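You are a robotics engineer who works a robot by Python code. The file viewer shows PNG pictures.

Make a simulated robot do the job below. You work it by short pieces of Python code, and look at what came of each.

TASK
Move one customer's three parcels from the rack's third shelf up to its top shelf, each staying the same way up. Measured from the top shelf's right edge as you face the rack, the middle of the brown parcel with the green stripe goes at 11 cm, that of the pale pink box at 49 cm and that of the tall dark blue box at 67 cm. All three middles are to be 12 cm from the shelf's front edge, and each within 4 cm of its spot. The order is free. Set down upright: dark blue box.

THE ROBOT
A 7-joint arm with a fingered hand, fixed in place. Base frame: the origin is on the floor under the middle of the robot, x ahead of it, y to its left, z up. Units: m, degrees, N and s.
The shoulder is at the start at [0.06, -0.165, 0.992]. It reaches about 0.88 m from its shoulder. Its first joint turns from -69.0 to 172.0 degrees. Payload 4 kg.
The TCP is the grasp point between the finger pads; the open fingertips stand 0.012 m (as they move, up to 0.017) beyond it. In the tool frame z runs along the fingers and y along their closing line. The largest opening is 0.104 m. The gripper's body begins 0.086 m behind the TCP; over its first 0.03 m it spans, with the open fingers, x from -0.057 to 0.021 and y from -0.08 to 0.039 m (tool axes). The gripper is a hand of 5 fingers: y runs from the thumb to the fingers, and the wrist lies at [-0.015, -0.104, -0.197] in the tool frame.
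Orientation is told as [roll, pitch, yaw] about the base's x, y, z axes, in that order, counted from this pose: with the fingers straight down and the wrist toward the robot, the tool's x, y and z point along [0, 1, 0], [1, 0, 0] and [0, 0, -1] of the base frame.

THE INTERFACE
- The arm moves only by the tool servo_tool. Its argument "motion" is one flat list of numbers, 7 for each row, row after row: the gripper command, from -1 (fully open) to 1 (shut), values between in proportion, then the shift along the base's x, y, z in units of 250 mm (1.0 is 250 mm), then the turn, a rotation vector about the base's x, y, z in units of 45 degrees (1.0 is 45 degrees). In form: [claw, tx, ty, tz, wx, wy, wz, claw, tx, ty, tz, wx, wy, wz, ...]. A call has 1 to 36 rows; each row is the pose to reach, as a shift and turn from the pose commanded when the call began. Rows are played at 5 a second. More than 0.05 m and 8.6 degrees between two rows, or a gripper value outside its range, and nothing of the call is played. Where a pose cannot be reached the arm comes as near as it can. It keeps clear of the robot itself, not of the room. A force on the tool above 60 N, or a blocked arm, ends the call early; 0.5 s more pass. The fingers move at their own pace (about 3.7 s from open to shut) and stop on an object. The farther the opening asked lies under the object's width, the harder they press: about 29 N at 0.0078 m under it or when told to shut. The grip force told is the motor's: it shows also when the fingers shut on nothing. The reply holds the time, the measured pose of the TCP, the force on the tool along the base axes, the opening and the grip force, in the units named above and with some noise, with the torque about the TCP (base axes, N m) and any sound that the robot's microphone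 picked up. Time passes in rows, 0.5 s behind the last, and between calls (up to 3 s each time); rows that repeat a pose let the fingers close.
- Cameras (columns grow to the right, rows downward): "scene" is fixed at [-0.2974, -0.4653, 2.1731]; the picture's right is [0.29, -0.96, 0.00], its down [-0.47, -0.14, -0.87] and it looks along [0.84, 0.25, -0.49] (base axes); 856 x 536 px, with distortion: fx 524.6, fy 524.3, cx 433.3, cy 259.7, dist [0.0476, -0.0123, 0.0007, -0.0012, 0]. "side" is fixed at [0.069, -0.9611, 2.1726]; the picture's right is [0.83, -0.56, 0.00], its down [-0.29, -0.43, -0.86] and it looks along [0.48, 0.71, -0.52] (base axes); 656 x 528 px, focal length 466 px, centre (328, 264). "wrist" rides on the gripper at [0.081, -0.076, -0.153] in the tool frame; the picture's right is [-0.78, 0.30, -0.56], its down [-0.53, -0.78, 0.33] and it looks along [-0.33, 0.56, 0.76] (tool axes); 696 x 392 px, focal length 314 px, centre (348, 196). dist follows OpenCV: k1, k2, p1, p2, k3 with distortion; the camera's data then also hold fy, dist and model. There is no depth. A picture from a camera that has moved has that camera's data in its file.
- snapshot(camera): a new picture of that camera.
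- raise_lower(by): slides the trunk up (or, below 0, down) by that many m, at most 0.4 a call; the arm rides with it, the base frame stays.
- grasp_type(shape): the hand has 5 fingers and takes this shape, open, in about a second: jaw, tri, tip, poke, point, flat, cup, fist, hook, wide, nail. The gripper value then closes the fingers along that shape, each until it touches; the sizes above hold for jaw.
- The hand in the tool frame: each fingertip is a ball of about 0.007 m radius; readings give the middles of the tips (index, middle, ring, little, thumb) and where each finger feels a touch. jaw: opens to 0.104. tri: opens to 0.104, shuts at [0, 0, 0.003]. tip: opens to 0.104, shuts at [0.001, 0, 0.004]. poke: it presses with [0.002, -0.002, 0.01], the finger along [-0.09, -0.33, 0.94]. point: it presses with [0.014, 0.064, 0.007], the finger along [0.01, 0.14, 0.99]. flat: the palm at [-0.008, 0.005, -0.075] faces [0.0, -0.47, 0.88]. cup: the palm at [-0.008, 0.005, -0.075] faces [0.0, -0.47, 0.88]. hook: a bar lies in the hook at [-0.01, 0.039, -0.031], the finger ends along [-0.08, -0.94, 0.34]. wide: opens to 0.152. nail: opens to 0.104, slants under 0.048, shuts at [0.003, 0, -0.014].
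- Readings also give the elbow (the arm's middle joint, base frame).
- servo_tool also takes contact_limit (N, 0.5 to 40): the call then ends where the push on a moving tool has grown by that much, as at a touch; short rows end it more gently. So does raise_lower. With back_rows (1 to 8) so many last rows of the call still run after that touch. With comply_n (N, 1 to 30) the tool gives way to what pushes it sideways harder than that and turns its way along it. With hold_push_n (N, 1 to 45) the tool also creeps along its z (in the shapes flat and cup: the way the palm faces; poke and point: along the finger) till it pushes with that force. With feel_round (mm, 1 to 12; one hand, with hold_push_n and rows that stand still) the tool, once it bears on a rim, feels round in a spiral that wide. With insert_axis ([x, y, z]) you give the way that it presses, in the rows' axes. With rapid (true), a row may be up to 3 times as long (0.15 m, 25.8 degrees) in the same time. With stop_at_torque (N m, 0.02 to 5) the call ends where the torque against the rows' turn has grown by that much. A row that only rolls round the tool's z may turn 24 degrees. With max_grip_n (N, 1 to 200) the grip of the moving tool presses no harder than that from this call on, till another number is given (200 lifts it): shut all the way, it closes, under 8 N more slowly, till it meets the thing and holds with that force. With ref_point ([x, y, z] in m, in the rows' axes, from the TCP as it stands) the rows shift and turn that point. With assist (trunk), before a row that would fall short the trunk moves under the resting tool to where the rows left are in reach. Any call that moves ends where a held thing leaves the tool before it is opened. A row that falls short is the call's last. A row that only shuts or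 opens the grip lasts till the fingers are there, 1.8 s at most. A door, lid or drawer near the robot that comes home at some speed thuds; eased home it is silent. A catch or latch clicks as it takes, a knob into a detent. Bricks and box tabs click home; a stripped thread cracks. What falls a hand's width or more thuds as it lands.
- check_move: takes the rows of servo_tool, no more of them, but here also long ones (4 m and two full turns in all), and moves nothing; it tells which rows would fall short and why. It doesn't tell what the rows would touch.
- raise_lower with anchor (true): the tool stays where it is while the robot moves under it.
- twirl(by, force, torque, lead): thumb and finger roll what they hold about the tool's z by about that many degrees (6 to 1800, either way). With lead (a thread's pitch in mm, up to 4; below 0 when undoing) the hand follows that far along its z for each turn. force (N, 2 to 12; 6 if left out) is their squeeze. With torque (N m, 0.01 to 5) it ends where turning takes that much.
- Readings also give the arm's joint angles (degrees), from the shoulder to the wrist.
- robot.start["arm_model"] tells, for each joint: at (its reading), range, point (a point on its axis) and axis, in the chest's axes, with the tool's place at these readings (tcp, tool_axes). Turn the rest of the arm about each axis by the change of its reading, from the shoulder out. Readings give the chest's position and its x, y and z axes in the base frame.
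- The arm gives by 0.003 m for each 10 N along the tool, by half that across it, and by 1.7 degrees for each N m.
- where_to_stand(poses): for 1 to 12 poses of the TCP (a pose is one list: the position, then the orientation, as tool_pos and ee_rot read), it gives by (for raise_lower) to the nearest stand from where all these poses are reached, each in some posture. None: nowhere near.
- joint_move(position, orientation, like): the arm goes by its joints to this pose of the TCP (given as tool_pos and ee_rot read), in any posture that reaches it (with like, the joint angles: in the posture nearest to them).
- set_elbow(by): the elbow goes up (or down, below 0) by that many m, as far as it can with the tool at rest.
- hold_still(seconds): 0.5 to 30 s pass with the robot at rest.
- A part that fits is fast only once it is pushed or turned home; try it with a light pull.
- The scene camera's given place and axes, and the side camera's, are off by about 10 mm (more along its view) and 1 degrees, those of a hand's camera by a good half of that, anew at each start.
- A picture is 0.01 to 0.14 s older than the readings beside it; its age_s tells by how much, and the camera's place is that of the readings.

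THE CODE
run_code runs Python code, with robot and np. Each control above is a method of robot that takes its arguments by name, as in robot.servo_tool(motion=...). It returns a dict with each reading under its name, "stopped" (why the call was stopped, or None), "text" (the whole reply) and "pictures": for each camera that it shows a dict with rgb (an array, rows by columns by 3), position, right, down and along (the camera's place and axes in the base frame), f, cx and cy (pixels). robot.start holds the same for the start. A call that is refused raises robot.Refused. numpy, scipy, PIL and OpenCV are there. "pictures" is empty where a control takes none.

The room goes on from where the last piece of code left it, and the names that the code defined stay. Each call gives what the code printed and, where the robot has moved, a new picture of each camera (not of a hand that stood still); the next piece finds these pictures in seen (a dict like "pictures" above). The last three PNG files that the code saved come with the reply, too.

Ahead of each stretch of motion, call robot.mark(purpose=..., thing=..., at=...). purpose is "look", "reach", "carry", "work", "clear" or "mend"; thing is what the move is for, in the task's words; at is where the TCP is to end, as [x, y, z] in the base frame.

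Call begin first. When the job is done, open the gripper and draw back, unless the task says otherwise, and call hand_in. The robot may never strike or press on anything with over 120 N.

Request:
begin()

```text
The code runs in /workdir/runs/start0.
time: 0.0
tool_pos: [0.4262, -0.1713, 1.3975]
ee_rot: [0.1, 0.1, 0.0]
contact_force: [0.6, -0.6, 0.9]
torque: [-0.01, -0.01, -0.01]
grip_width: 0.1039
grip_force: 0.0
shape: jaw
fingertips: [[0.0058, 0.0577, 0.0021], [-0.0109, 0.0591, 0.0035], [-0.0277, 0.0585, 0.0005], [-0.0428, 0.0571, -0.0193], [-0.0004, -0.0594, 0.0021]]
joint angles: [160.8, 10.5, -114.5, 20.2, -62.0, 115.2, -171.3]
elbow: [0.1767, -0.2062, 1.3081]
trunk travel left (down, up): [-0.487, 0.423]
chest position: [0.0015, -0.0012, 0.9925]
chest axes: [[1.0, 0.0, -0.0016], [0.0, 1.0, 0.0019], [0.0016, -0.0019, 1.0]]
at 0 s; pictures: scene, wrist, side
```

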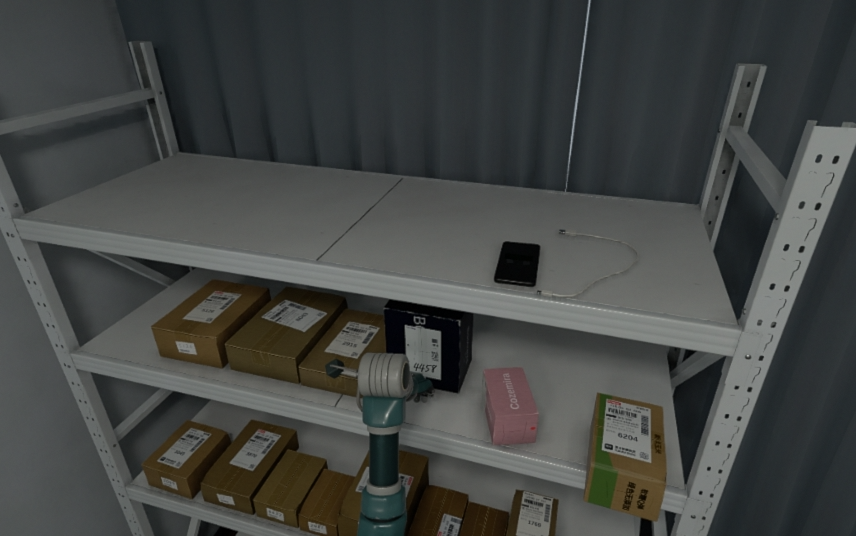

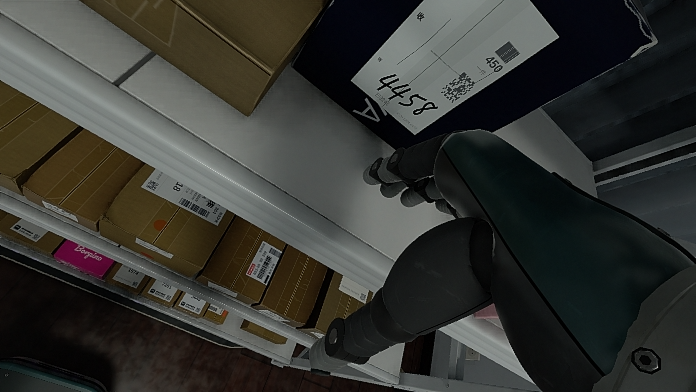

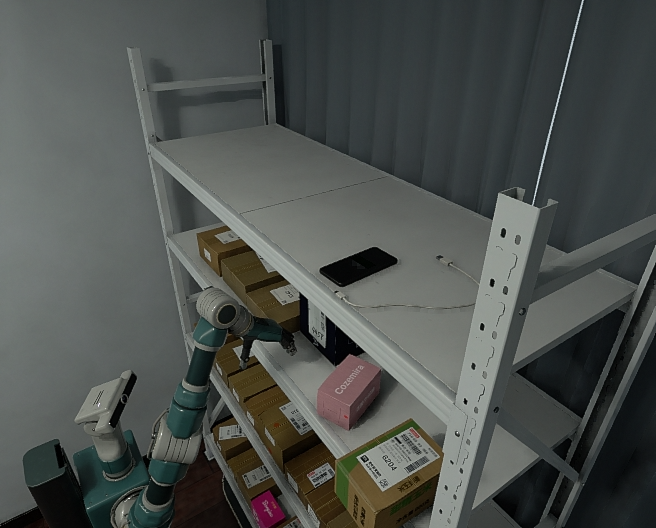

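```python
import numpy as np, cv2, os
from PIL import Image
S=robot.start
print(S.keys())
print(S['arm_model'])
for k,p in S['pictures'].items():
    print(k,{a:b for a,b in p.items() if a!='rgb'})
P0=S['pictures']
def crop(p,box,name,s=4,gain=1.6):
    im=p['rgb'] if isinstance(p,dict) else p
    x0,y0,x1,y1=box
    c=np.asarray(im)[y0:y1,x0:x1].astype(float)
    c=(255*(np.clip(c*gain/255,0,1))**0.8).astype(np.uint8)
    c=cv2.resize(c,None,fx=s,fy=s,interpolation=cv2.INTER_CUBIC)
    step=10 if s>=6 else 20 if s>=3 else 50
    for x in range((x0//step+1)*step,x1,step):
        X=int((x-x0+.5)*s); cv2.line(c,(X,0),(X,8),(255,255,0),1); cv2.putText(c,str(x),(X-12,20),0,0.38,(255,255,0),1)
    for y in range((y0//step+1)*step,y1,step):
        Y=int((y-y0+.5)*s); cv2.line(c,(0,Y),(8,Y),(255,255,0),1); cv2.putText(c,str(y),(10,Y+4),0,0.38,(255,255,0),1)
    Image.fromarray(c).save(name)
crop(P0['scene'],(360,270,720,536),'a.png',4)
crop(P0['side'],(230,260,500,528),'b.png',4)
print(os.getcwd())
```

```text
dict_keys(['stopped', 'text', 'time', 'tool_pos', 'ee_rot', 'contact_force', 'torque', 'grip_width', 'grip_force', 'shape', 'fingertips', 'joint angles', 'elbow', 'trunk travel left (down, up)', 'chest position', 'chest axes', 'pictures', 'arm_model'])
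{'at': [160.79, 10.54, -114.49, 20.15, -62.02, 115.21, -171.32], 'range': [[-66.0, 170.0], [-23.0, 147.0], [-147.0, 147.0], [2.0, 144.0], [-164.0, 164.0], [-115.0, 115.0], [-172.0, 172.0]], 'point': [[0.0584, -0.0931, 0.0002], [0.0584, -0.1631, 0.0003], [0.0913, -0.1816, 0.0951], [0.1768, -0.2068, 0.3167], [0.2173, -0.2107, 0.4127], [0.3166, -0.1806, 0.604], [0.3498, -0.1807, 0.5602]], 'axis': [[0.0, -1.0, 0.0019], [0.9449, -0.0006, -0.3275], [0.322, -0.1812, 0.9293], [-0.835, 0.4082, 0.3689], [0.456, 0.1382, 0.8792], [-0.1199, 0.9884, -0.0932], [0.6037, -0.0019, -0.7972]], 'slides': [False, False, False, False, False, False, False], 'tcp': [0.4215, -0.1661, 0.407], 'tool_axes': [[0.0004, 1.0, -0.0021], [1.0, -0.0004, 0.0024], [0.0024, -0.0021, -1.0]]}
scene {'position': array([-0.2974, -0.4653,  2.1731]), 'right': array([ 0.2873, -0.9578,  0.    ]), 'down': array([-0.4678, -0.1403, -0.8726]), 'along': array([ 0.8359,  0.2507, -0.4884]), 'f': 524.6, 'cx': 433.3, 'cy': 259.7, 'fy': 524.3, 'dist': array([ 0.0476, -0.0123,  0.0007, -0.0012,  0.    ]), 'model': 'radial', 'age_s': 0.027}
wrist {'position': array([ 0.3489, -0.0901,  1.5507]), 'right': array([ 0.2965, -0.7768,  0.5556]), 'down': array([-0.7778, -0.534 , -0.3315]), 'along': array([ 0.5541, -0.334 , -0.7625]), 'f': 314.2, 'cx': 348.0, 'cy': 196.0, 'age_s': 0.045}
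side {'position': array([ 0.069 , -0.9611,  2.1726]), 'right': array([ 0.8286, -0.5598,  0.    ]), 'down': array([-0.2902, -0.4295, -0.8552]), 'along': array([ 0.4787,  0.7086, -0.5183]), 'f': 465.5, 'cx': 328.0, 'cy': 264.0, 'age_s': 0.03}
/workdir/runs/start0
at 0 s; pictures: a.png, b.png
```

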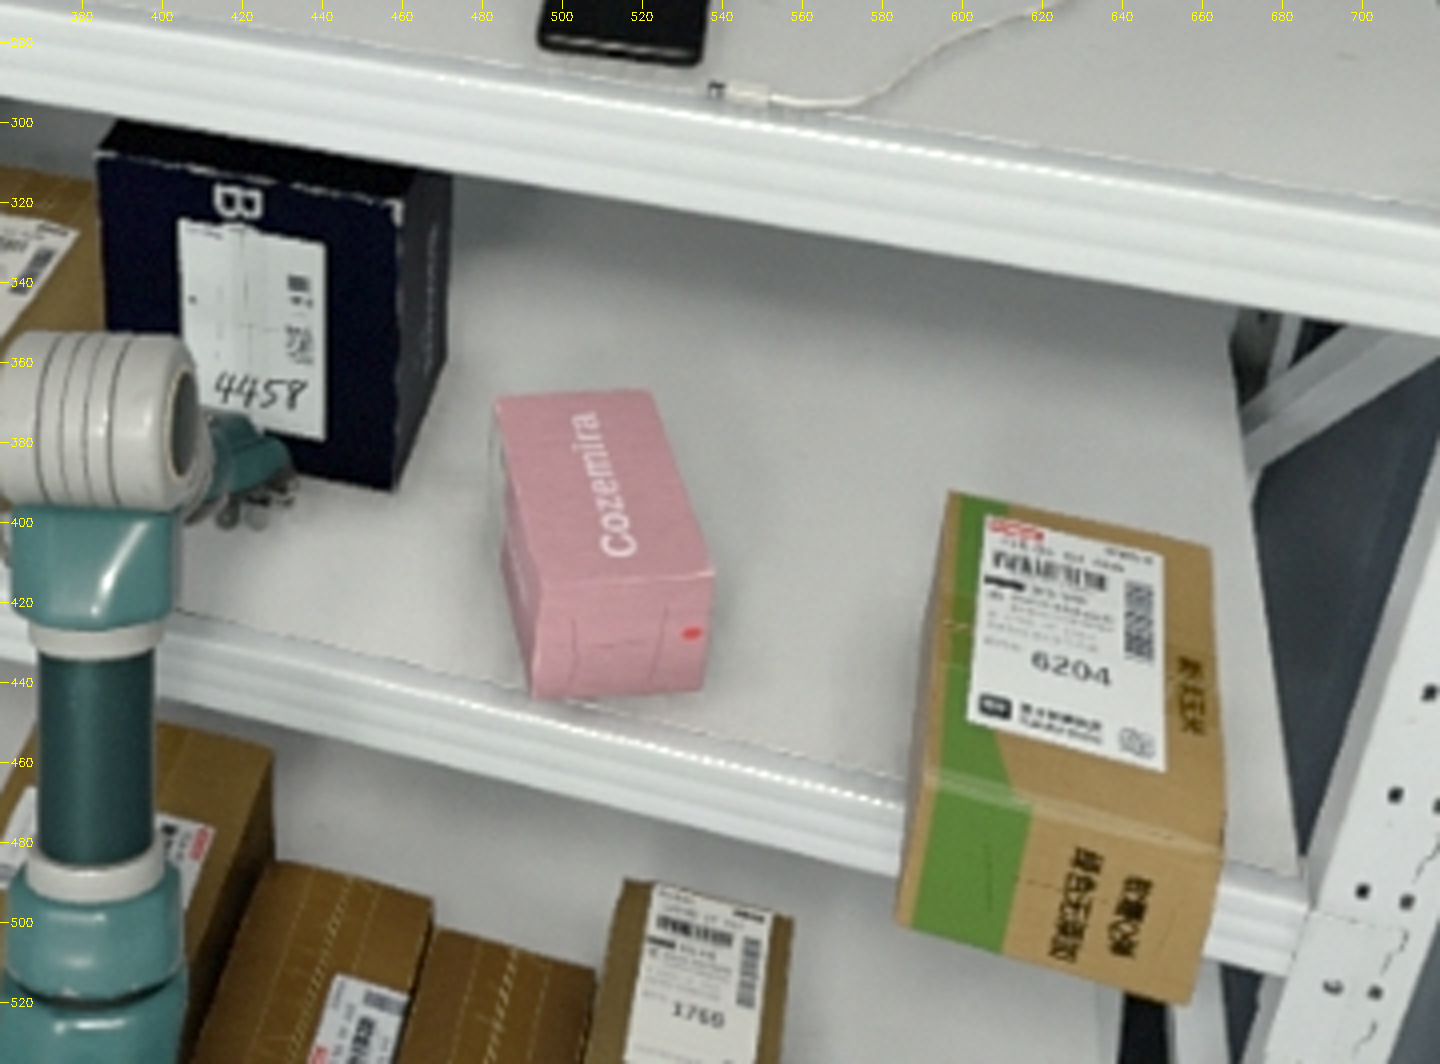

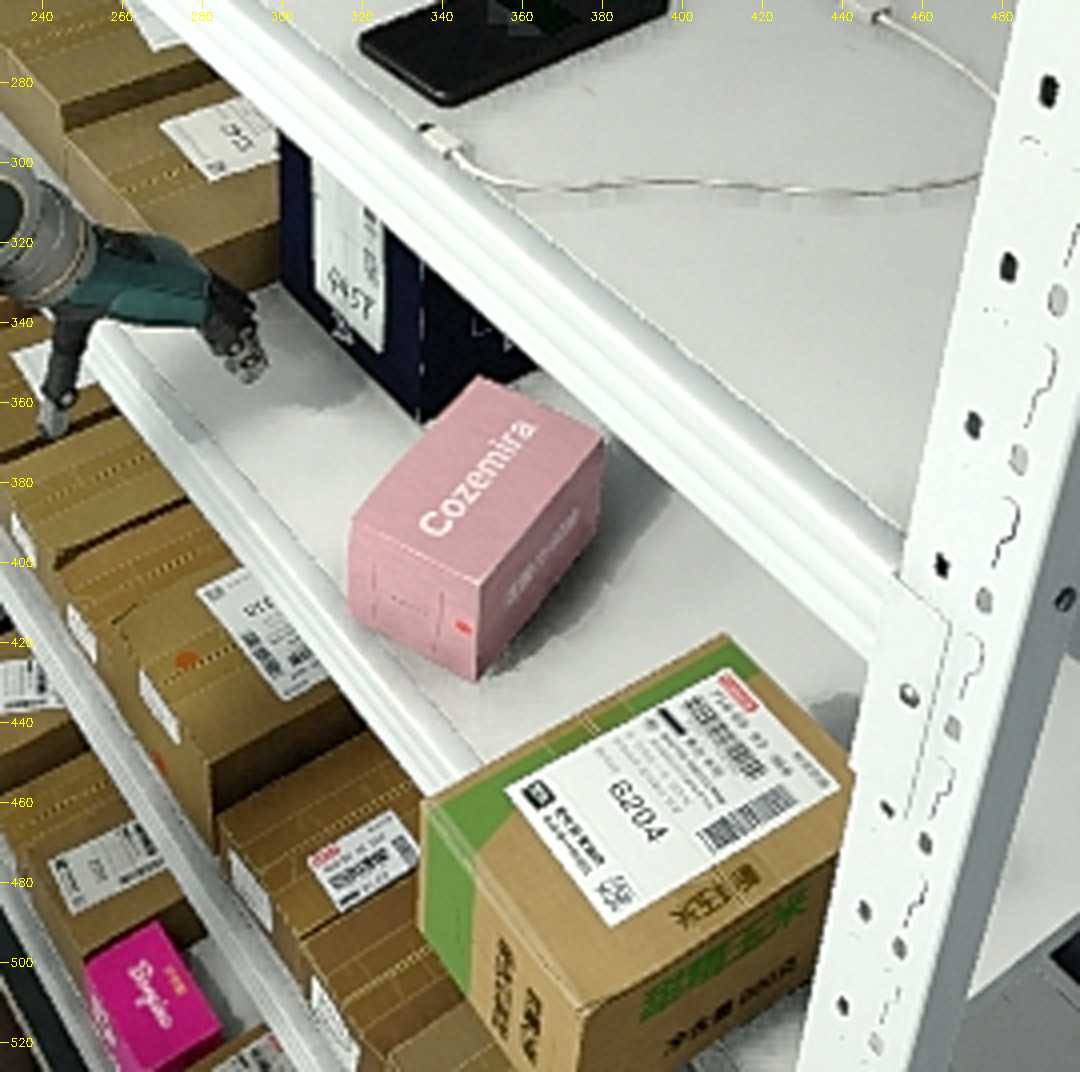

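```python
crop(P0['scene'],(470,170,830,400),'a.png',4,1.4)
crop(P0['side'],(130,100,490,340),'b.png',4,1.2)
crop(P0['wrist'],(0,0,696,392),'c.png',2,2.0)
```

```text
at 0 s; pictures: a.png, b.png, c.png
```

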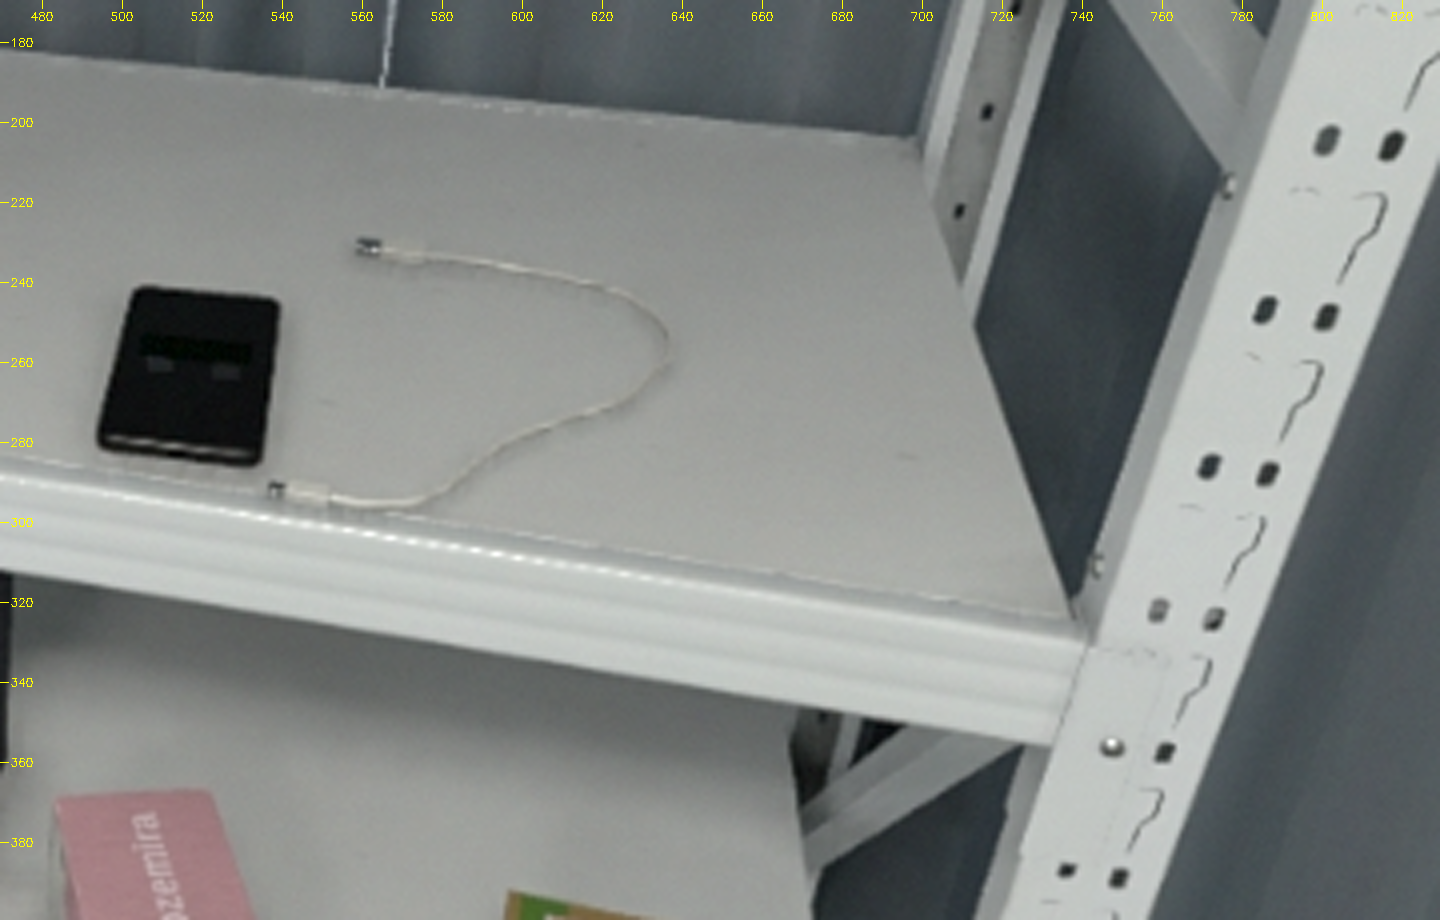

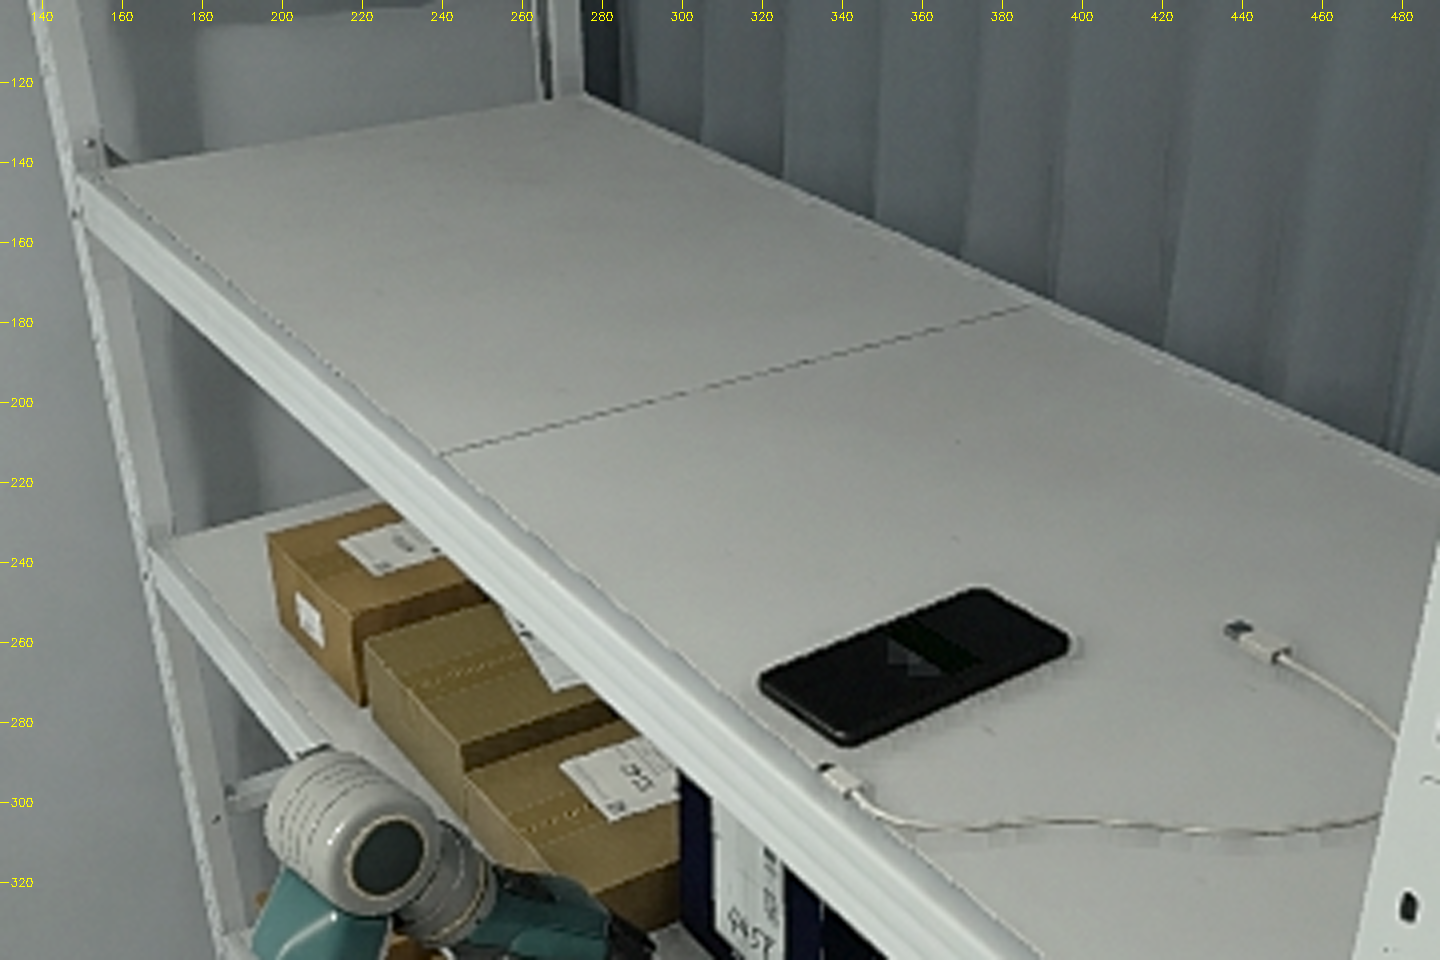

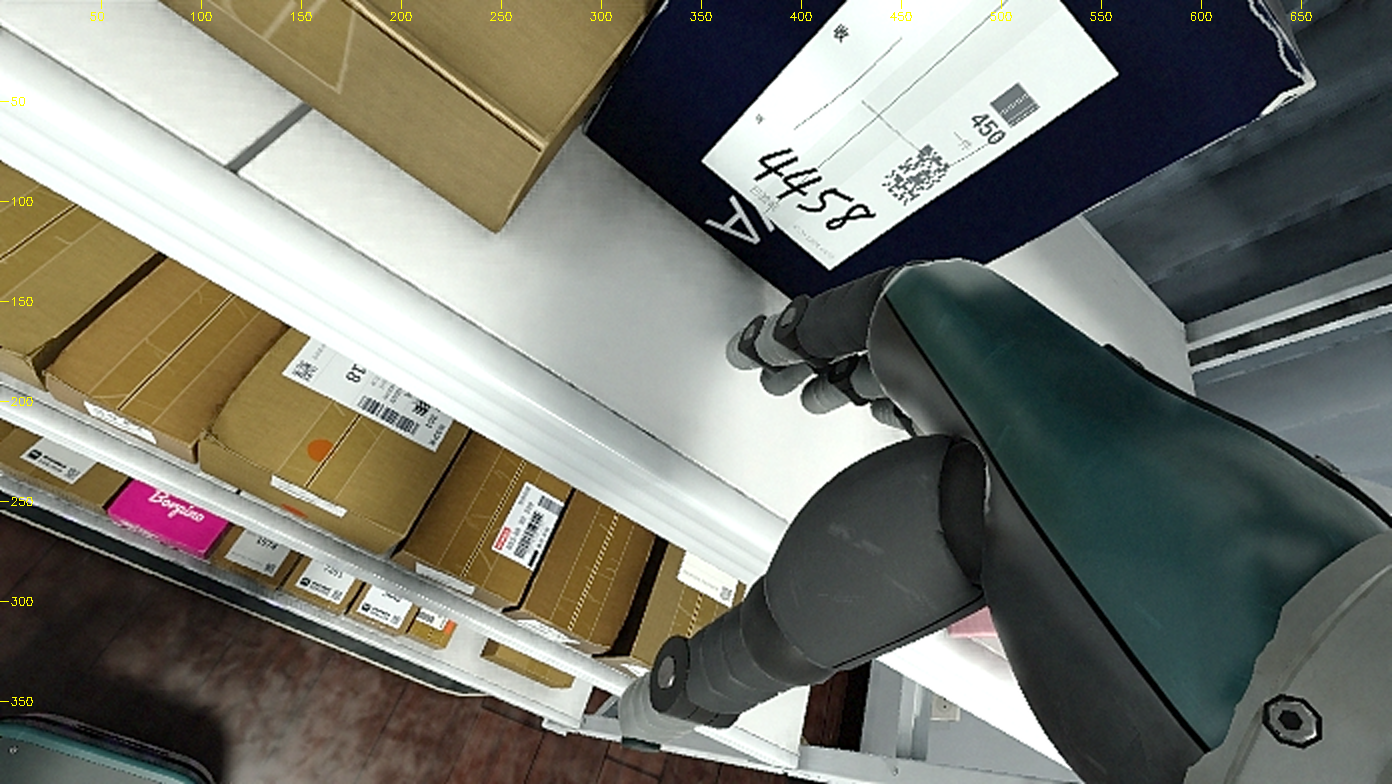

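```python
crop(P0['scene'],(0,130,420,420),'a.png',3.5,1.6)
crop(P0['side'],(420,170,656,528),'b.png',3,1.2)
crop(P0['side'],(130,200,330,400),'c.png',5,1.4)
```

```text
at 0 s; pictures: a.png, b.png, c.png
```

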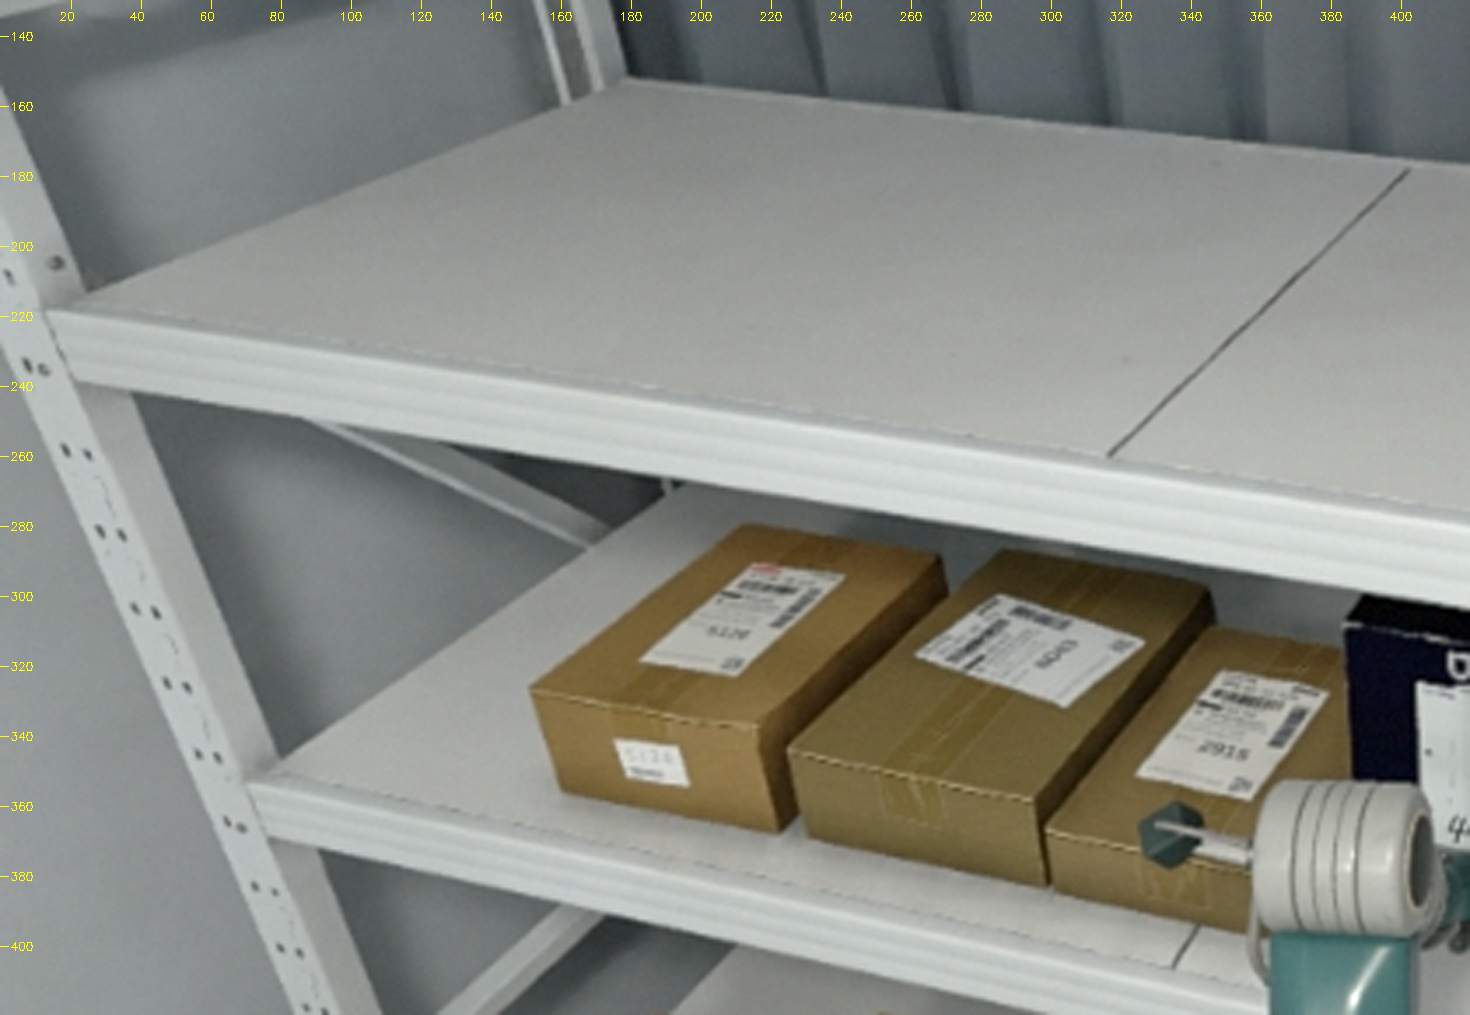

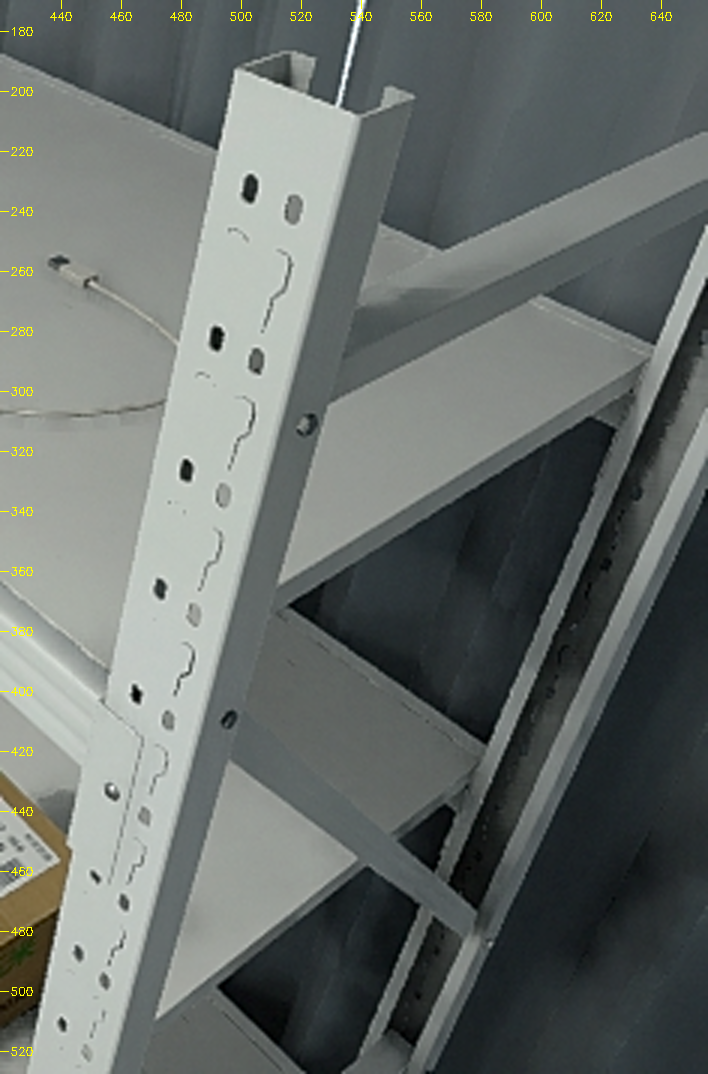

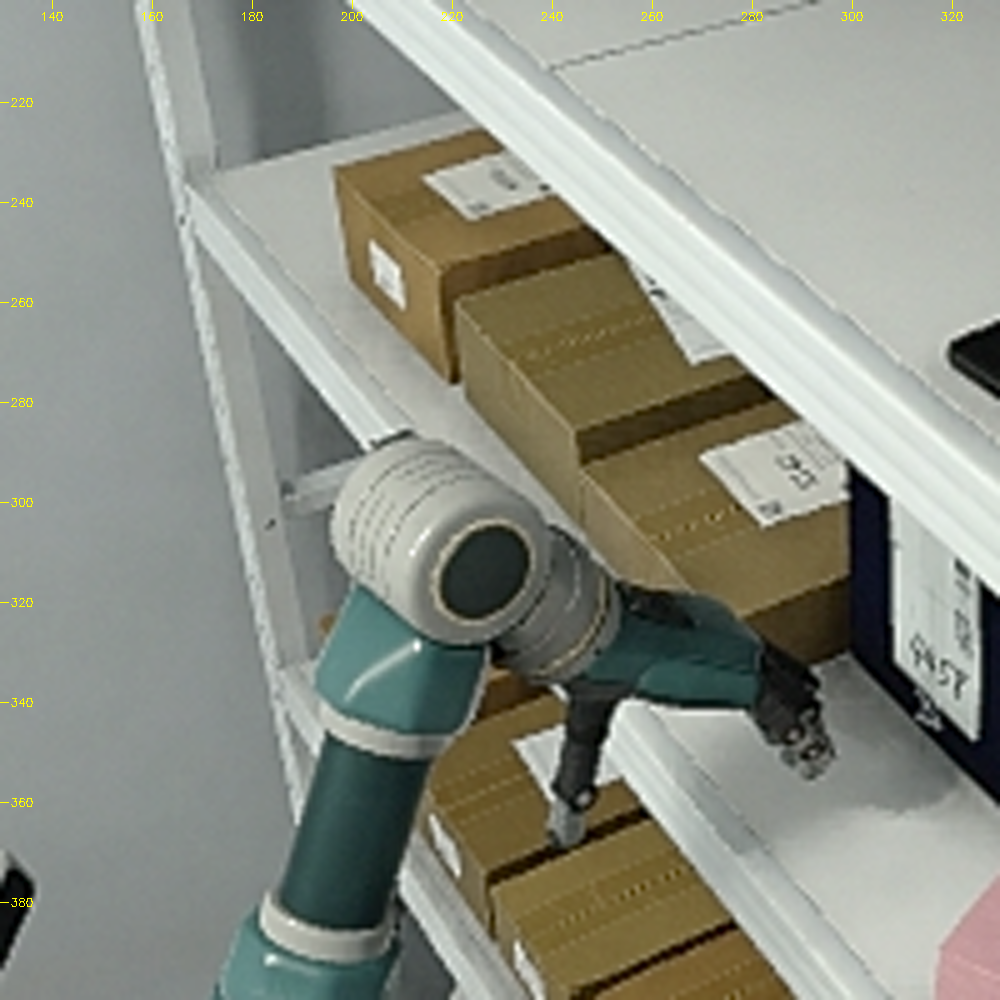

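```python
from scipy.spatial.transform import Rotation as Rot
from scipy.optimize import least_squares
np.set_printoptions(precision=4,suppress=True,linewidth=160)
R0=np.array([[0,1,0],[1,0,0],[0,0,-1.]]).T
def Rof(rpy): return Rot.from_euler('xyz',rpy,degrees=True).as_matrix()@R0
def rpyof(R): return Rot.from_matrix(R@R0.T).as_euler('xyz',degrees=True)
def camR(p):
    M=np.array([p['right'],p['down'],p['along']]); u,s,vt=np.linalg.svd(M); return u@vt
def adj(p,d):
    R=camR(p); return Rot.from_rotvec(d[3:6]).as_matrix()@R, np.array(p['position'])+R.T@d[:3]
def proj(p,d,X):
    R,c=adj(p,d); q=(np.atleast_2d(X)-c)@R.T
    x=q[:,0]/q[:,2]; y=q[:,1]/q[:,2]
    if 'dist' in p:
        k1,k2,p1,p2,k3=p['dist']; r=x*x+y*y; f=1+k1*r+k2*r*r+k3*r**3
        x,y=x*f+2*p1*x*y+p2*(r+2*x*x), y*f+p1*(r+2*y*y)+2*p2*x*y
    return np.c_[p['f']*x+p['cx'],p.get('fy',p['f'])*y+p['cy']]
def ray(p,d,uv):
    R,c=adj(p,d)
    K=np.array([[p['f'],0,p['cx']],[0,p.get('fy',p['f']),p['cy']],[0,0,1]])
    n=cv2.undistortPoints(np.array([[uv]],float),K,np.array(p.get('dist',np.zeros(5))))[0,0]
    v=R.T@np.r_[n,1]; return c,v/np.linalg.norm(v)
def onplane(p,d,uv,z,ax=2):
    c,v=ray(p,d,uv); return c+v*(z-c[ax])/v[ax]
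def tri(rs):
    A=sum(np.eye(3)-np.outer(v,v) for c,v in rs); b=sum((np.eye(3)-np.outer(v,v))@c for c,v in rs); return np.linalg.solve(A,b)
PIC={'scene':P0['scene'],'side':P0['side'],'w0':P0['wrist']}
OBS={}
def add(cam,o,s,**pts):
    for k,(X,Y) in pts.items(): OBS.setdefault(k,{})[cam]=np.array([o[0]+X/s,o[1]+Y/s])
add('scene',(360,270),4,pTBL=(495,398),pTBR=(651,390),pTFR=(713,571),pTFL=(538,580),pBFL=(533,697),pBFR=(703,688),dot=(692,634),
 gTBL=(949,491),gTFR=(1225,850),gTFL=(919,775),gBFL=(895,924),gl1=(985,514),gl2=(1163,553),gl3=(1165,771),gl4=(967,722),
 bTFR=(399,205),bBFR=(393,491),blTR=(325,245),blBR=(324,440))
add('side',(230,260),4,pTBL=(480,375),pTBR=(604,436),pTFR=(479,582),pTFL=(351,517),pBFL=(350,612),pBFR=(476,682),dot=(463,627),
 gTBL=(723,633),gTFL=(421,799),gTFR=(581,1010),gBFL=(420,925),gl1=(728,668),gl2=(839,788),gl3=(611,925),gl4=(506,789),
 bBFL=(281,283),bBFR=(420,424),blBR=(384,353),blBL=(316,287))
add('w0',(0,0),2,bBFL=(585,131),blBL=(702,160),blBR=(830,269),blTR=(1118,74),bTFR=(1314,85),seam3=(232,169))
add('scene',(470,170),4,plug1=(368,246),plug2=(276,489),bolt=(1112,746),h2a=(1327,140),h2b=(1392,146),h3a=(1265,310),h3b=(1326,317),h4a=(1209,466),h4b=(1267,473),h5a=(1158,610),h5b=(1213,618),h6b=(1164,752),h7a=(1067,870),h7b=(1118,878))
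add('side',(420,170),3,h2a=(216,338),h2b=(256,360),h3a=(186,470),h3b=(223,494),h4a=(160,588),h4b=(194,613),h5a=(136,693),h5b=(168,719),bolt=(112,791),h6b=(145,816),h7a=(96,877),h7b=(124,902))
add('side',(130,100),4,seamF=(440,455),seamB=(1033,305),topBL=(583,94),plug1=(1238,629),plug2=(826,769),topFL=(78,176))
add('scene',(0,130),3.5,seamF=(1108,457),seamB=(1409,169),topBL=(627,77),topFL=(48,311),s3FL=(247,783),b1a=(530,689),b1b=(756,725),b1c=(780,833),b2a=(788,748),b2b=(1034,798),b3a=(1047,829),seam3=(1173,968))
add('side',(130,200),5,s3FL=(186,184),b1a=(334,168),b1b=(442,266),b1c=(451,383),b2a=(455,299),b2b=(577,431),b3a=(583,465))
def tips(r): return np.array(r['tool_pos'])+np.array(r['fingertips'])@Rof(r['ee_rot']).T
T0=tips(S)
Z=np.zeros(6)
for c in PIC: print(c,proj(PIC[c],Z,T0), proj(PIC[c],Z,P0['wrist']['position']+1e-6))
crop(P0['scene'],(315,340,450,420),'a.png',10,1.8)
crop(P0['side'],(225,310,315,385),'b.png',12,1.8)
for k,o in OBS.items():
    X=tri([ray(PIC[c],Z,uv) for c,uv in o.items()]); print(k,X,[ (proj(PIC[c],Z,X)[0]-uv).round(1) for c,uv in o.items()])
```

```text
scene [[403.4719 388.4725]
 [411.215  390.1372]
 [418.7162 390.8826]
 [425.3688 385.5799]
 [385.9258 430.554 ]] [[335.7202 365.3053]]
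side [[287.4213 344.9419]
 [291.2896 348.8929]
 [294.4844 351.8926]
 [296.8891 349.4261]
 [245.7742 364.7486]] [[217.1479 297.1825]]
w0 [[365.6157 176.9552]
 [382.5444 189.1309]
 [402.0296 200.8204]
 [436.876  204.7873]
 [312.5497 359.8421]] [[ 304.3508 1148.0923]]
pTBL [ 0.5628 -0.3175  1.4296] [array([-0.9, -3.8]), array([-0.9,  3.4])]
pTBR [ 0.5907 -0.3963  1.4306] [array([-0.9, -3.4]), array([-0.8,  3.2])]
pTFR [ 0.47   -0.4425  1.4314] [array([-1.2, -4.2]), array([-1. ,  3.9])]
pTFL [ 0.4441 -0.3636  1.4259] [array([-1. , -3.6]), array([-0.9,  3.2])]
pBFL [ 0.4407 -0.3652  1.3537] [array([-1.2, -4.5]), array([-1.1,  3.9])]
pBFR [ 0.4685 -0.4443  1.3567] [array([-1.4, -4.7]), array([-1.2,  4.3])]
dot [ 0.4652 -0.4362  1.394 ] [array([-1.4, -4.6]), array([-1.1,  4.2])]
gTBL [ 0.5386 -0.5464  1.4493] [array([-1.4, -4.1]), array([-1. ,  4.2])]
gTFR [ 0.3626 -0.6546  1.45  ] [array([-2.9, -6.2]), array([-1.6,  6.5])]
gTFL [ 0.3671 -0.5379  1.4451] [array([-2. , -5.5]), array([-1.5,  5.2])]
gBFL [ 0.3659 -0.5394  1.3541] [array([-2.2, -6. ]), array([-1.6,  5.6])]
gl1 [ 0.5263 -0.5632  1.45  ] [array([-1.4, -4. ]), array([-0.9,  4.2])]
gl2 [ 0.519  -0.6411  1.4551] [array([-1.7, -4.2]), array([-1. ,  4.6])]
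gl3 [ 0.3949 -0.6342  1.4513] [array([-2.6, -6. ]), array([-1.5,  6.2])]
gl4 [ 0.4    -0.5563  1.4472] [array([-2.1, -5.5]), array([-1.5,  5.4])]
bTFR [ 0.5789 -0.2557  1.5329] [array([-2.1, -4.5]), array([-9.8, 18.2])]
bBFR [ 0.558  -0.2647  1.353 ] [array([-0.8, -3.4]), array([-0.8,  3. ])]
blTR [ 0.5798 -0.2157  1.4978] [array([-1.9, -4.4]), array([-6.8, 17.1])]
blBR [ 0.5722 -0.2142  1.3711] [array([-3.6, -5.6]), array([1.5, 1.6]), array([-1.7, 11.7])]
bBFL [ 0.5703 -0.0847  1.3513] [array([ 0.5, -1.5]), array([-1.3,  5. ])]
blBL [ 0.571  -0.1299  1.3785] [array([ 0.5, -1.6]), array([-1.7,  5.2])]
seam3 [0.5217 0.0276 1.2539] [array([4.1, 1.6]), array([-1.3, -0.1])]
plug1 [ 0.6809 -0.4393  1.7136] [array([-0.3, -2. ]), array([-0.4,  2. ])]
plug2 [ 0.4503 -0.4212  1.7094] [array([-0.6, -2.9]), array([-0.6,  2.7])]
bolt [ 0.4238 -0.728   1.674 ] [array([-2. , -4.6]), array([-1.1,  5.5])]
h2a [ 0.426  -0.7287  1.9094] [array([-0.4, -2.2]), array([-0.5,  2.7])]
h2b [ 0.4251 -0.7455  1.91  ] [array([-0.5, -2.4]), array([-0.6,  3. ])]
h3a [ 0.4259 -0.7284  1.8508] [array([-0.8, -3.1]), array([-0.7,  3.8])]
h3b [ 0.4253 -0.7451  1.8512] [array([-0.9, -3.2]), array([-0.8,  4. ])]
h4a [ 0.426  -0.7283  1.7918] [array([-1.3, -3.7]), array([-0.9,  4.5])]
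h4b [ 0.4254 -0.7449  1.7926] [array([-1.4, -3.8]), array([-0.9,  4.7])]
h5a [ 0.4257 -0.728   1.7331] [array([-1.7, -4.3]), array([-1. ,  5.2])]
h5b [ 0.4254 -0.7446  1.7336] [array([-1.8, -4.4]), array([-1. ,  5.4])]
h6b [ 0.4253 -0.7448  1.6743] [array([-2.2, -4.7]), array([-1.1,  5.8])]
h7a [ 0.4257 -0.7281  1.6134] [array([-2.4, -5.1]), array([-1.2,  6. ])]
h7b [ 0.4253 -0.7445  1.6148] [array([-2.6, -5.3]), array([-1.2,  6.4])]
seamF [ 0.4574 -0.0121  1.6986] [array([-0.3,  1.8]), array([-0.4, -2.3])]
seamB [ 0.9088 -0.0206  1.6999] [array([-0.2,  1.5]), array([-0.2, -1.6])]
topBL [0.9253 0.6702 1.6976] [array([-0.1,  1. ]), array([-0.3, -1.4])]
topFL [0.4437 0.686  1.6946] [array([-0.1,  1.1]), array([-0.4, -1.7])]
s3FL [0.4376 0.6795 1.3385] [array([-0.3, -2.2]), array([-0.3,  1.4])]
b1a [0.487  0.4622 1.4302] [array([-0.4, -2.7]), array([-0.4,  1.9])]
b1b [0.495  0.2935 1.4304] [array([-0.4, -2.9]), array([-0.5,  2.1])]
b1c [0.488  0.2889 1.3465] [array([-0.4, -3.1]), array([-0.5,  2.2])]
b2a [0.4923 0.2701 1.4185] [array([-0.4, -2.9]), array([-0.5,  2. ])]
b2b [0.491  0.0903 1.4194] [array([-0.4, -2.9]), array([-0.5,  2.2])]
b3a [0.4888 0.0828 1.3994] [array([-0.5, -3.5]), array([-0.7,  2.6])]
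at 0 s; pictures: a.png, b.png
```

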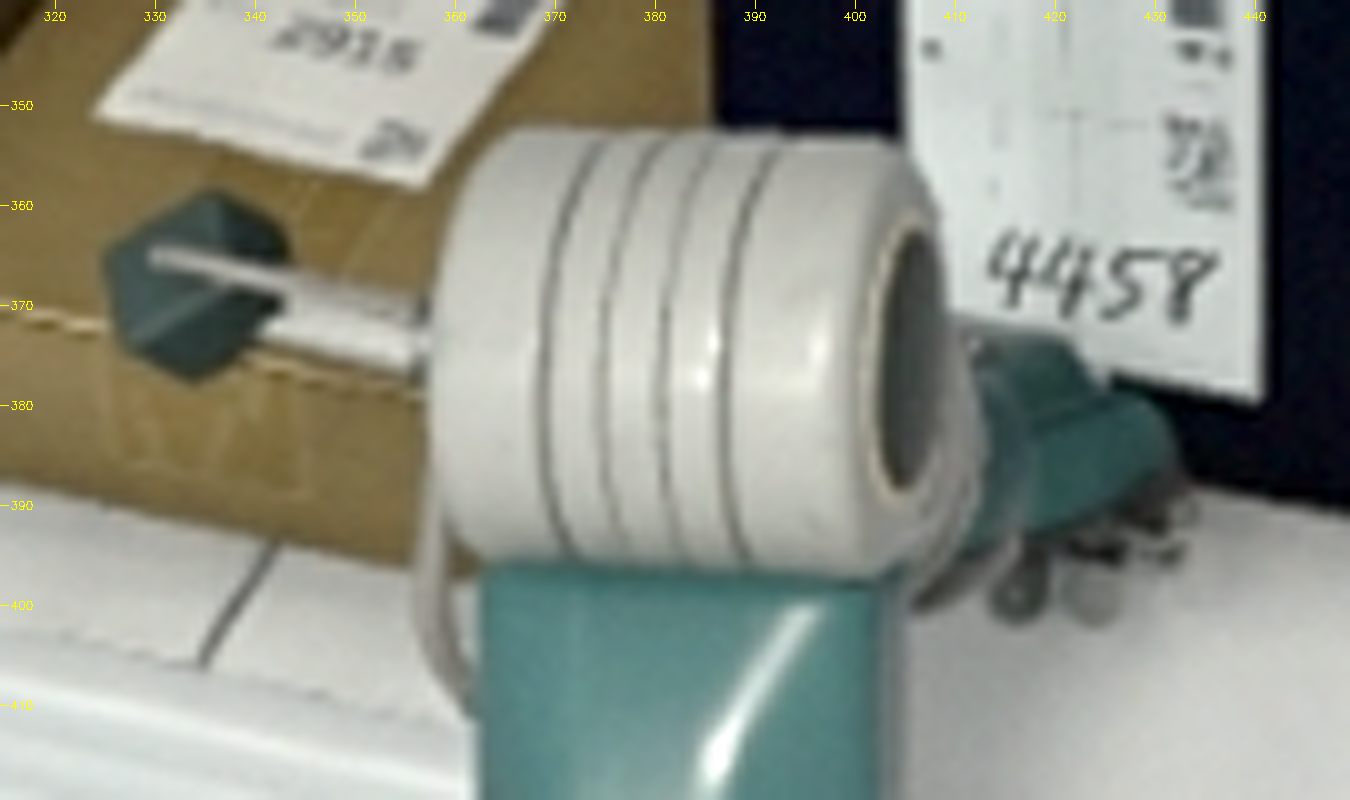

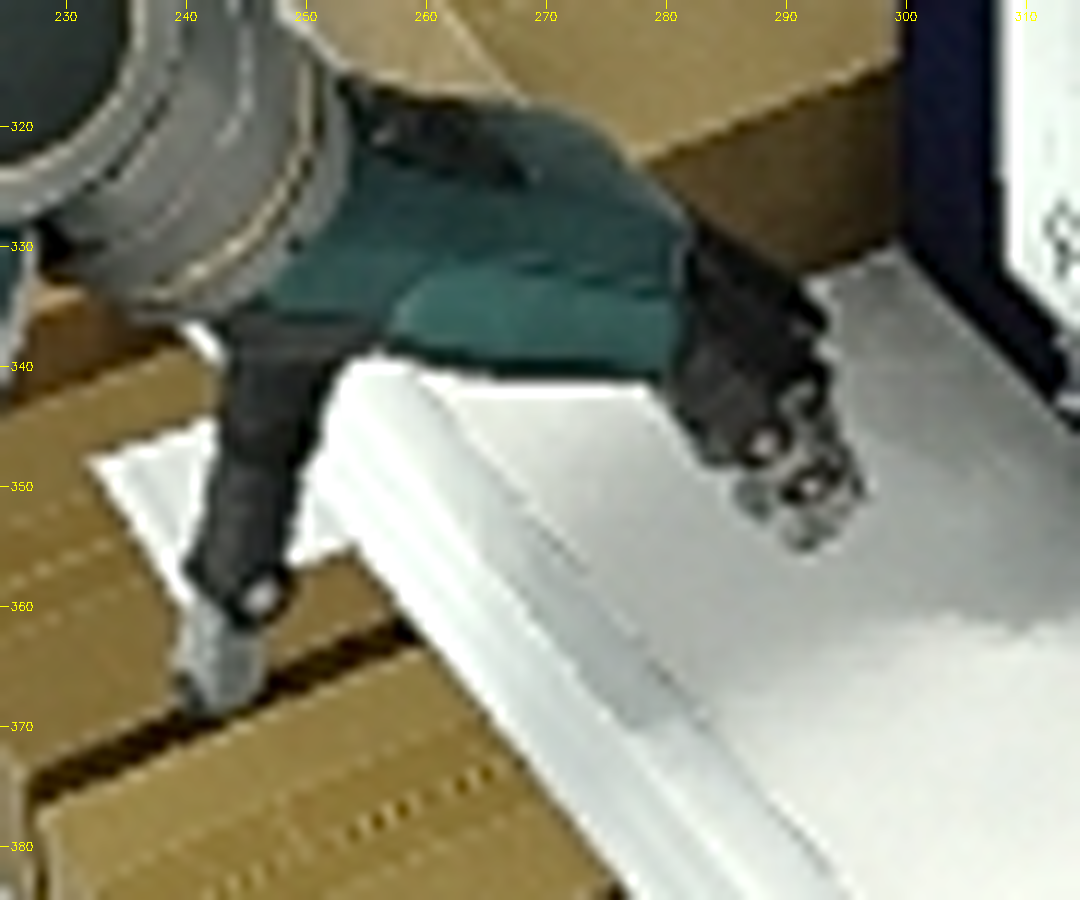

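```python
KN=[('side',T0[4],(225+220/12,310+680/12),1.0),('side',T0[2],(225+803/12,310+525/12),1.2),
    ('scene',T0[1],(416.7,399.4),1.0),('scene',T0[2],(424,399.3),1.0),
    ('w0',T0[0],(371,176),2.5),('w0',T0[1],(389.5,188),2.5),('w0',T0[2],(410,197.5),2.5),('w0',T0[4],(321,361),4)]
LEV=[['pBFL','pBFR','gBFL','bBFL','bBFR','seam3','b1c','s3FL'],['seamF','seamB','topBL','topFL']]
VERT=[['h2a','h3a','h4a','h5a','h7a'],['h2b','h3b','h4b','h5b','h6b','h7b'],['seamF','seam3'],['topFL','s3FL'],['bTFR','bBFR']]
def grp(c): return 0 if c.startswith('scene') else 1 if c.startswith('side') else 2
def BA():
    keys=[k for k in OBS if len(OBS[k])>1]; ix={k:i for i,k in enumerate(keys)}
    X0=np.array([tri([ray(PIC[c],Z,uv) for c,uv in OBS[k].items()]) for k in keys])
    by={c:([ix[k] for k in keys if c in OBS[k]],np.array([OBS[k][c] for k in keys if c in OBS[k]])) for c in PIC}
    def f(v):
        D=v[:18].reshape(3,6); X=v[18:].reshape(-1,3); r=[]
        for g,s in enumerate([1,1,.6]): r+=list(D[g]/(s*np.array([.007,.007,.012,.012,.012,.012])))
        for c,(ii,uv) in by.items():
            if len(ii): r+=list(((proj(PIC[c],D[grp(c)],X[ii])-uv)/(0.5 if grp(c)<2 else 1.2)).ravel())
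        for c,Xk,uv,s in KN: r+=list((proj(PIC[c],D[grp(c)],Xk)[0]-uv)/s)
        for L in LEV:
            z=X[[ix[k] for k in L],2]; r+=list((z-z.mean())/.002)
        for L in VERT:
            z=X[[ix[k] for k in L],:2]; r+=list(((z-z.mean(0))/.002).ravel())
        return np.array(r)
    s=least_squares(f,np.r_[np.zeros(18),X0.ravel()],loss='soft_l1',f_scale=2,x_scale=0.01)
    D=s.x[:18].reshape(3,6); X=s.x[18:].reshape(-1,3)
    return D,{k:X[ix[k]] for k in keys},s
D,PT,s=BA(); print(D,s.cost)
for k,X in PT.items(): print(k,X,[ (proj(PIC[c],D[grp(c)],X)[0]-uv).round(1) for c,uv in OBS[k].items()])
for c,Xk,uv,s_ in KN: print(c,proj(PIC[c],D[grp(c)],Xk)[0]-uv)
```

```text
[[-0.0048 -0.001   0.0179 -0.0113  0.0058 -0.0011]
 [ 0.0014 -0.0008 -0.0044 -0.0035 -0.0036  0.0041]
 [-0.0039  0.0005 -0.0001  0.001   0.0035 -0.0009]] 12.60040944290822
pTBL [ 0.5854 -0.301   1.4205] [array([-0.1, -0.4]), array([-0.1,  0.4])]
pTBR [ 0.6157 -0.3801  1.4198] [array([0. , 0.1]), array([ 0. , -0.1])]
pTFR [ 0.4915 -0.4279  1.4209] [array([0. , 0.1]), array([ 0. , -0.1])]
pTFL [ 0.4635 -0.3486  1.4175] [array([0.1, 0.5]), array([ 0.2, -0.6])]
pBFL [ 0.4612 -0.35    1.3434] [array([-0. ,  0.1]), array([ 0.1, -0. ])]
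pBFR [ 0.4913 -0.4294  1.3439] [array([-0.1, -0.1]), array([0.1, 0.2])]
dot [ 0.4868 -0.4216  1.3829] [array([-0. , -0.1]), array([-0. ,  0.1])]
gTBL [ 0.5644 -0.5327  1.4358] [array([-0., -0.]), array([-0.,  0.])]
gTFR [ 0.3837 -0.6436  1.4361] [array([0., 0.]), array([ 0., -0.])]
gTFL [ 0.3865 -0.5252  1.4339] [array([0., 0.]), array([ 0., -0.])]
gBFL [ 0.3858 -0.5269  1.3421] [array([ 0.1, -0.1]), array([-0.2, -0. ])]
gl1 [ 0.552  -0.5497  1.4361] [array([0.1, 0.2]), array([ 0.1, -0.2])]
gl2 [ 0.5461 -0.6292  1.4393] [array([0.1, 0.4]), array([ 0.1, -0.4])]
gl3 [ 0.4167 -0.6227  1.4375] [array([-0.1, -0.2]), array([-0.1,  0.2])]
gl4 [ 0.4207 -0.5437  1.4352] [array([-0.1, -0.2]), array([-0.1,  0.3])]
bTFR [ 0.581  -0.247   1.5371] [array([ 0., -0.]), array([0., 0.])]
bBFR [ 0.581  -0.2474  1.3433] [array([-0. ,  0.2]), array([ 0.1, -0.1])]
blTR [ 0.5824 -0.2072  1.5021] [array([0. , 0.1]), array([ 0. , -0.2])]
blBR [ 0.5803 -0.207   1.3717] [array([-0.2, -0.3]), array([0.1, 0.3]), array([0.1, 0.3])]
bBFL [ 0.5794 -0.0795  1.3439] [array([0.1, 0.1]), array([-0.2, -0. ])]
blBL [ 0.5791 -0.1265  1.373 ] [array([ 0., -0.]), array([-0. ,  0.1])]
seam3 [ 0.4662 -0.0028  1.3422] [array([-0.1, -0.1]), array([ 0. , -0.1])]
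plug1 [ 0.7078 -0.4233  1.7073] [array([-0., -0.]), array([-0.,  0.])]
plug2 [ 0.4672 -0.4069  1.7047] [array([0., 0.]), array([ 0., -0.])]
bolt [ 0.4477 -0.718   1.661 ] [array([0. , 0.1]), array([ 0. , -0.1])]
h2a [ 0.4499 -0.7179  1.9017] [array([0. , 0.1]), array([ 0. , -0.1])]
h2b [ 0.4498 -0.7352  1.9018] [array([-0., -0.]), array([-0.,  0.])]
h3a [ 0.4498 -0.7178  1.8415] [array([ 0., -0.]), array([0., 0.])]
h3b [ 0.4499 -0.735   1.8415] [array([-0. , -0.1]), array([-0. ,  0.1])]
h4a [ 0.4499 -0.7179  1.7812] [array([0., 0.]), array([-0.,  0.])]
h4b [ 0.4498 -0.735   1.7815] [array([0., 0.]), array([ 0., -0.])]
h5a [ 0.4496 -0.7178  1.7213] [array([-0. , -0.1]), array([0. , 0.1])]
h5b [ 0.4498 -0.7349  1.7213] [array([-0. , -0.1]), array([-0. ,  0.1])]
h6b [ 0.4497 -0.7352  1.6609] [array([0. , 0.1]), array([ 0. , -0.1])]
h7a [ 0.4498 -0.7182  1.5994] [array([0. , 0.1]), array([ 0. , -0.1])]
h7b [ 0.4498 -0.7351  1.6004] [array([-0. , -0.1]), array([-0. ,  0.1])]
seamF [ 0.4674 -0.0009  1.7008] [array([-0.3,  0.1]), array([ 0.2, -0.1])]
seamB [0.9344 0.0001 1.6999] [array([-0.2,  0.1]), array([ 0.1, -0.3])]
topBL [0.9465 0.6962 1.7016] [array([ 0.2, -0.1]), array([-0.1,  0.3])]
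topFL [0.4511 0.6934 1.7012] [array([-0.1, -0.3]), array([0. , 0.2])]
s3FL [0.4503 0.6933 1.3425] [array([0.1, 0.2]), array([ 0. , -0.6])]
b1a [0.5    0.4767 1.4322] [array([-0. , -0.1]), array([-0. ,  0.1])]
b1b [0.509  0.3086 1.431 ] [array([-0. , -0.1]), array([-0. ,  0.2])]
b1c [0.5047 0.3069 1.344 ] [array([-0.1,  0. ]), array([0.2, 0.2])]
b2a [0.5066 0.2854 1.4188] [array([-0. , -0.1]), array([-0. ,  0.1])]
b2b [0.5065 0.106  1.4179] [array([0., 0.]), array([ 0. , -0.1])]
b3a [0.5047 0.0988 1.3971] [array([-0.1, -0.3]), array([-0.1,  0.4])]
side [-0.0184 -0.5521]
side [ 0.0665 -0.2995]
scene [-0.3795 -0.2316]
scene [-0.02   0.651]
w0 [ 1.3057 -0.1723]
w0 [-0.4363  0.0113]
w0 [-1.5016  2.1944]
w0 [ 0.7224 -2.8073]
at 0 s; pictures: none, as the robot has not moved
```

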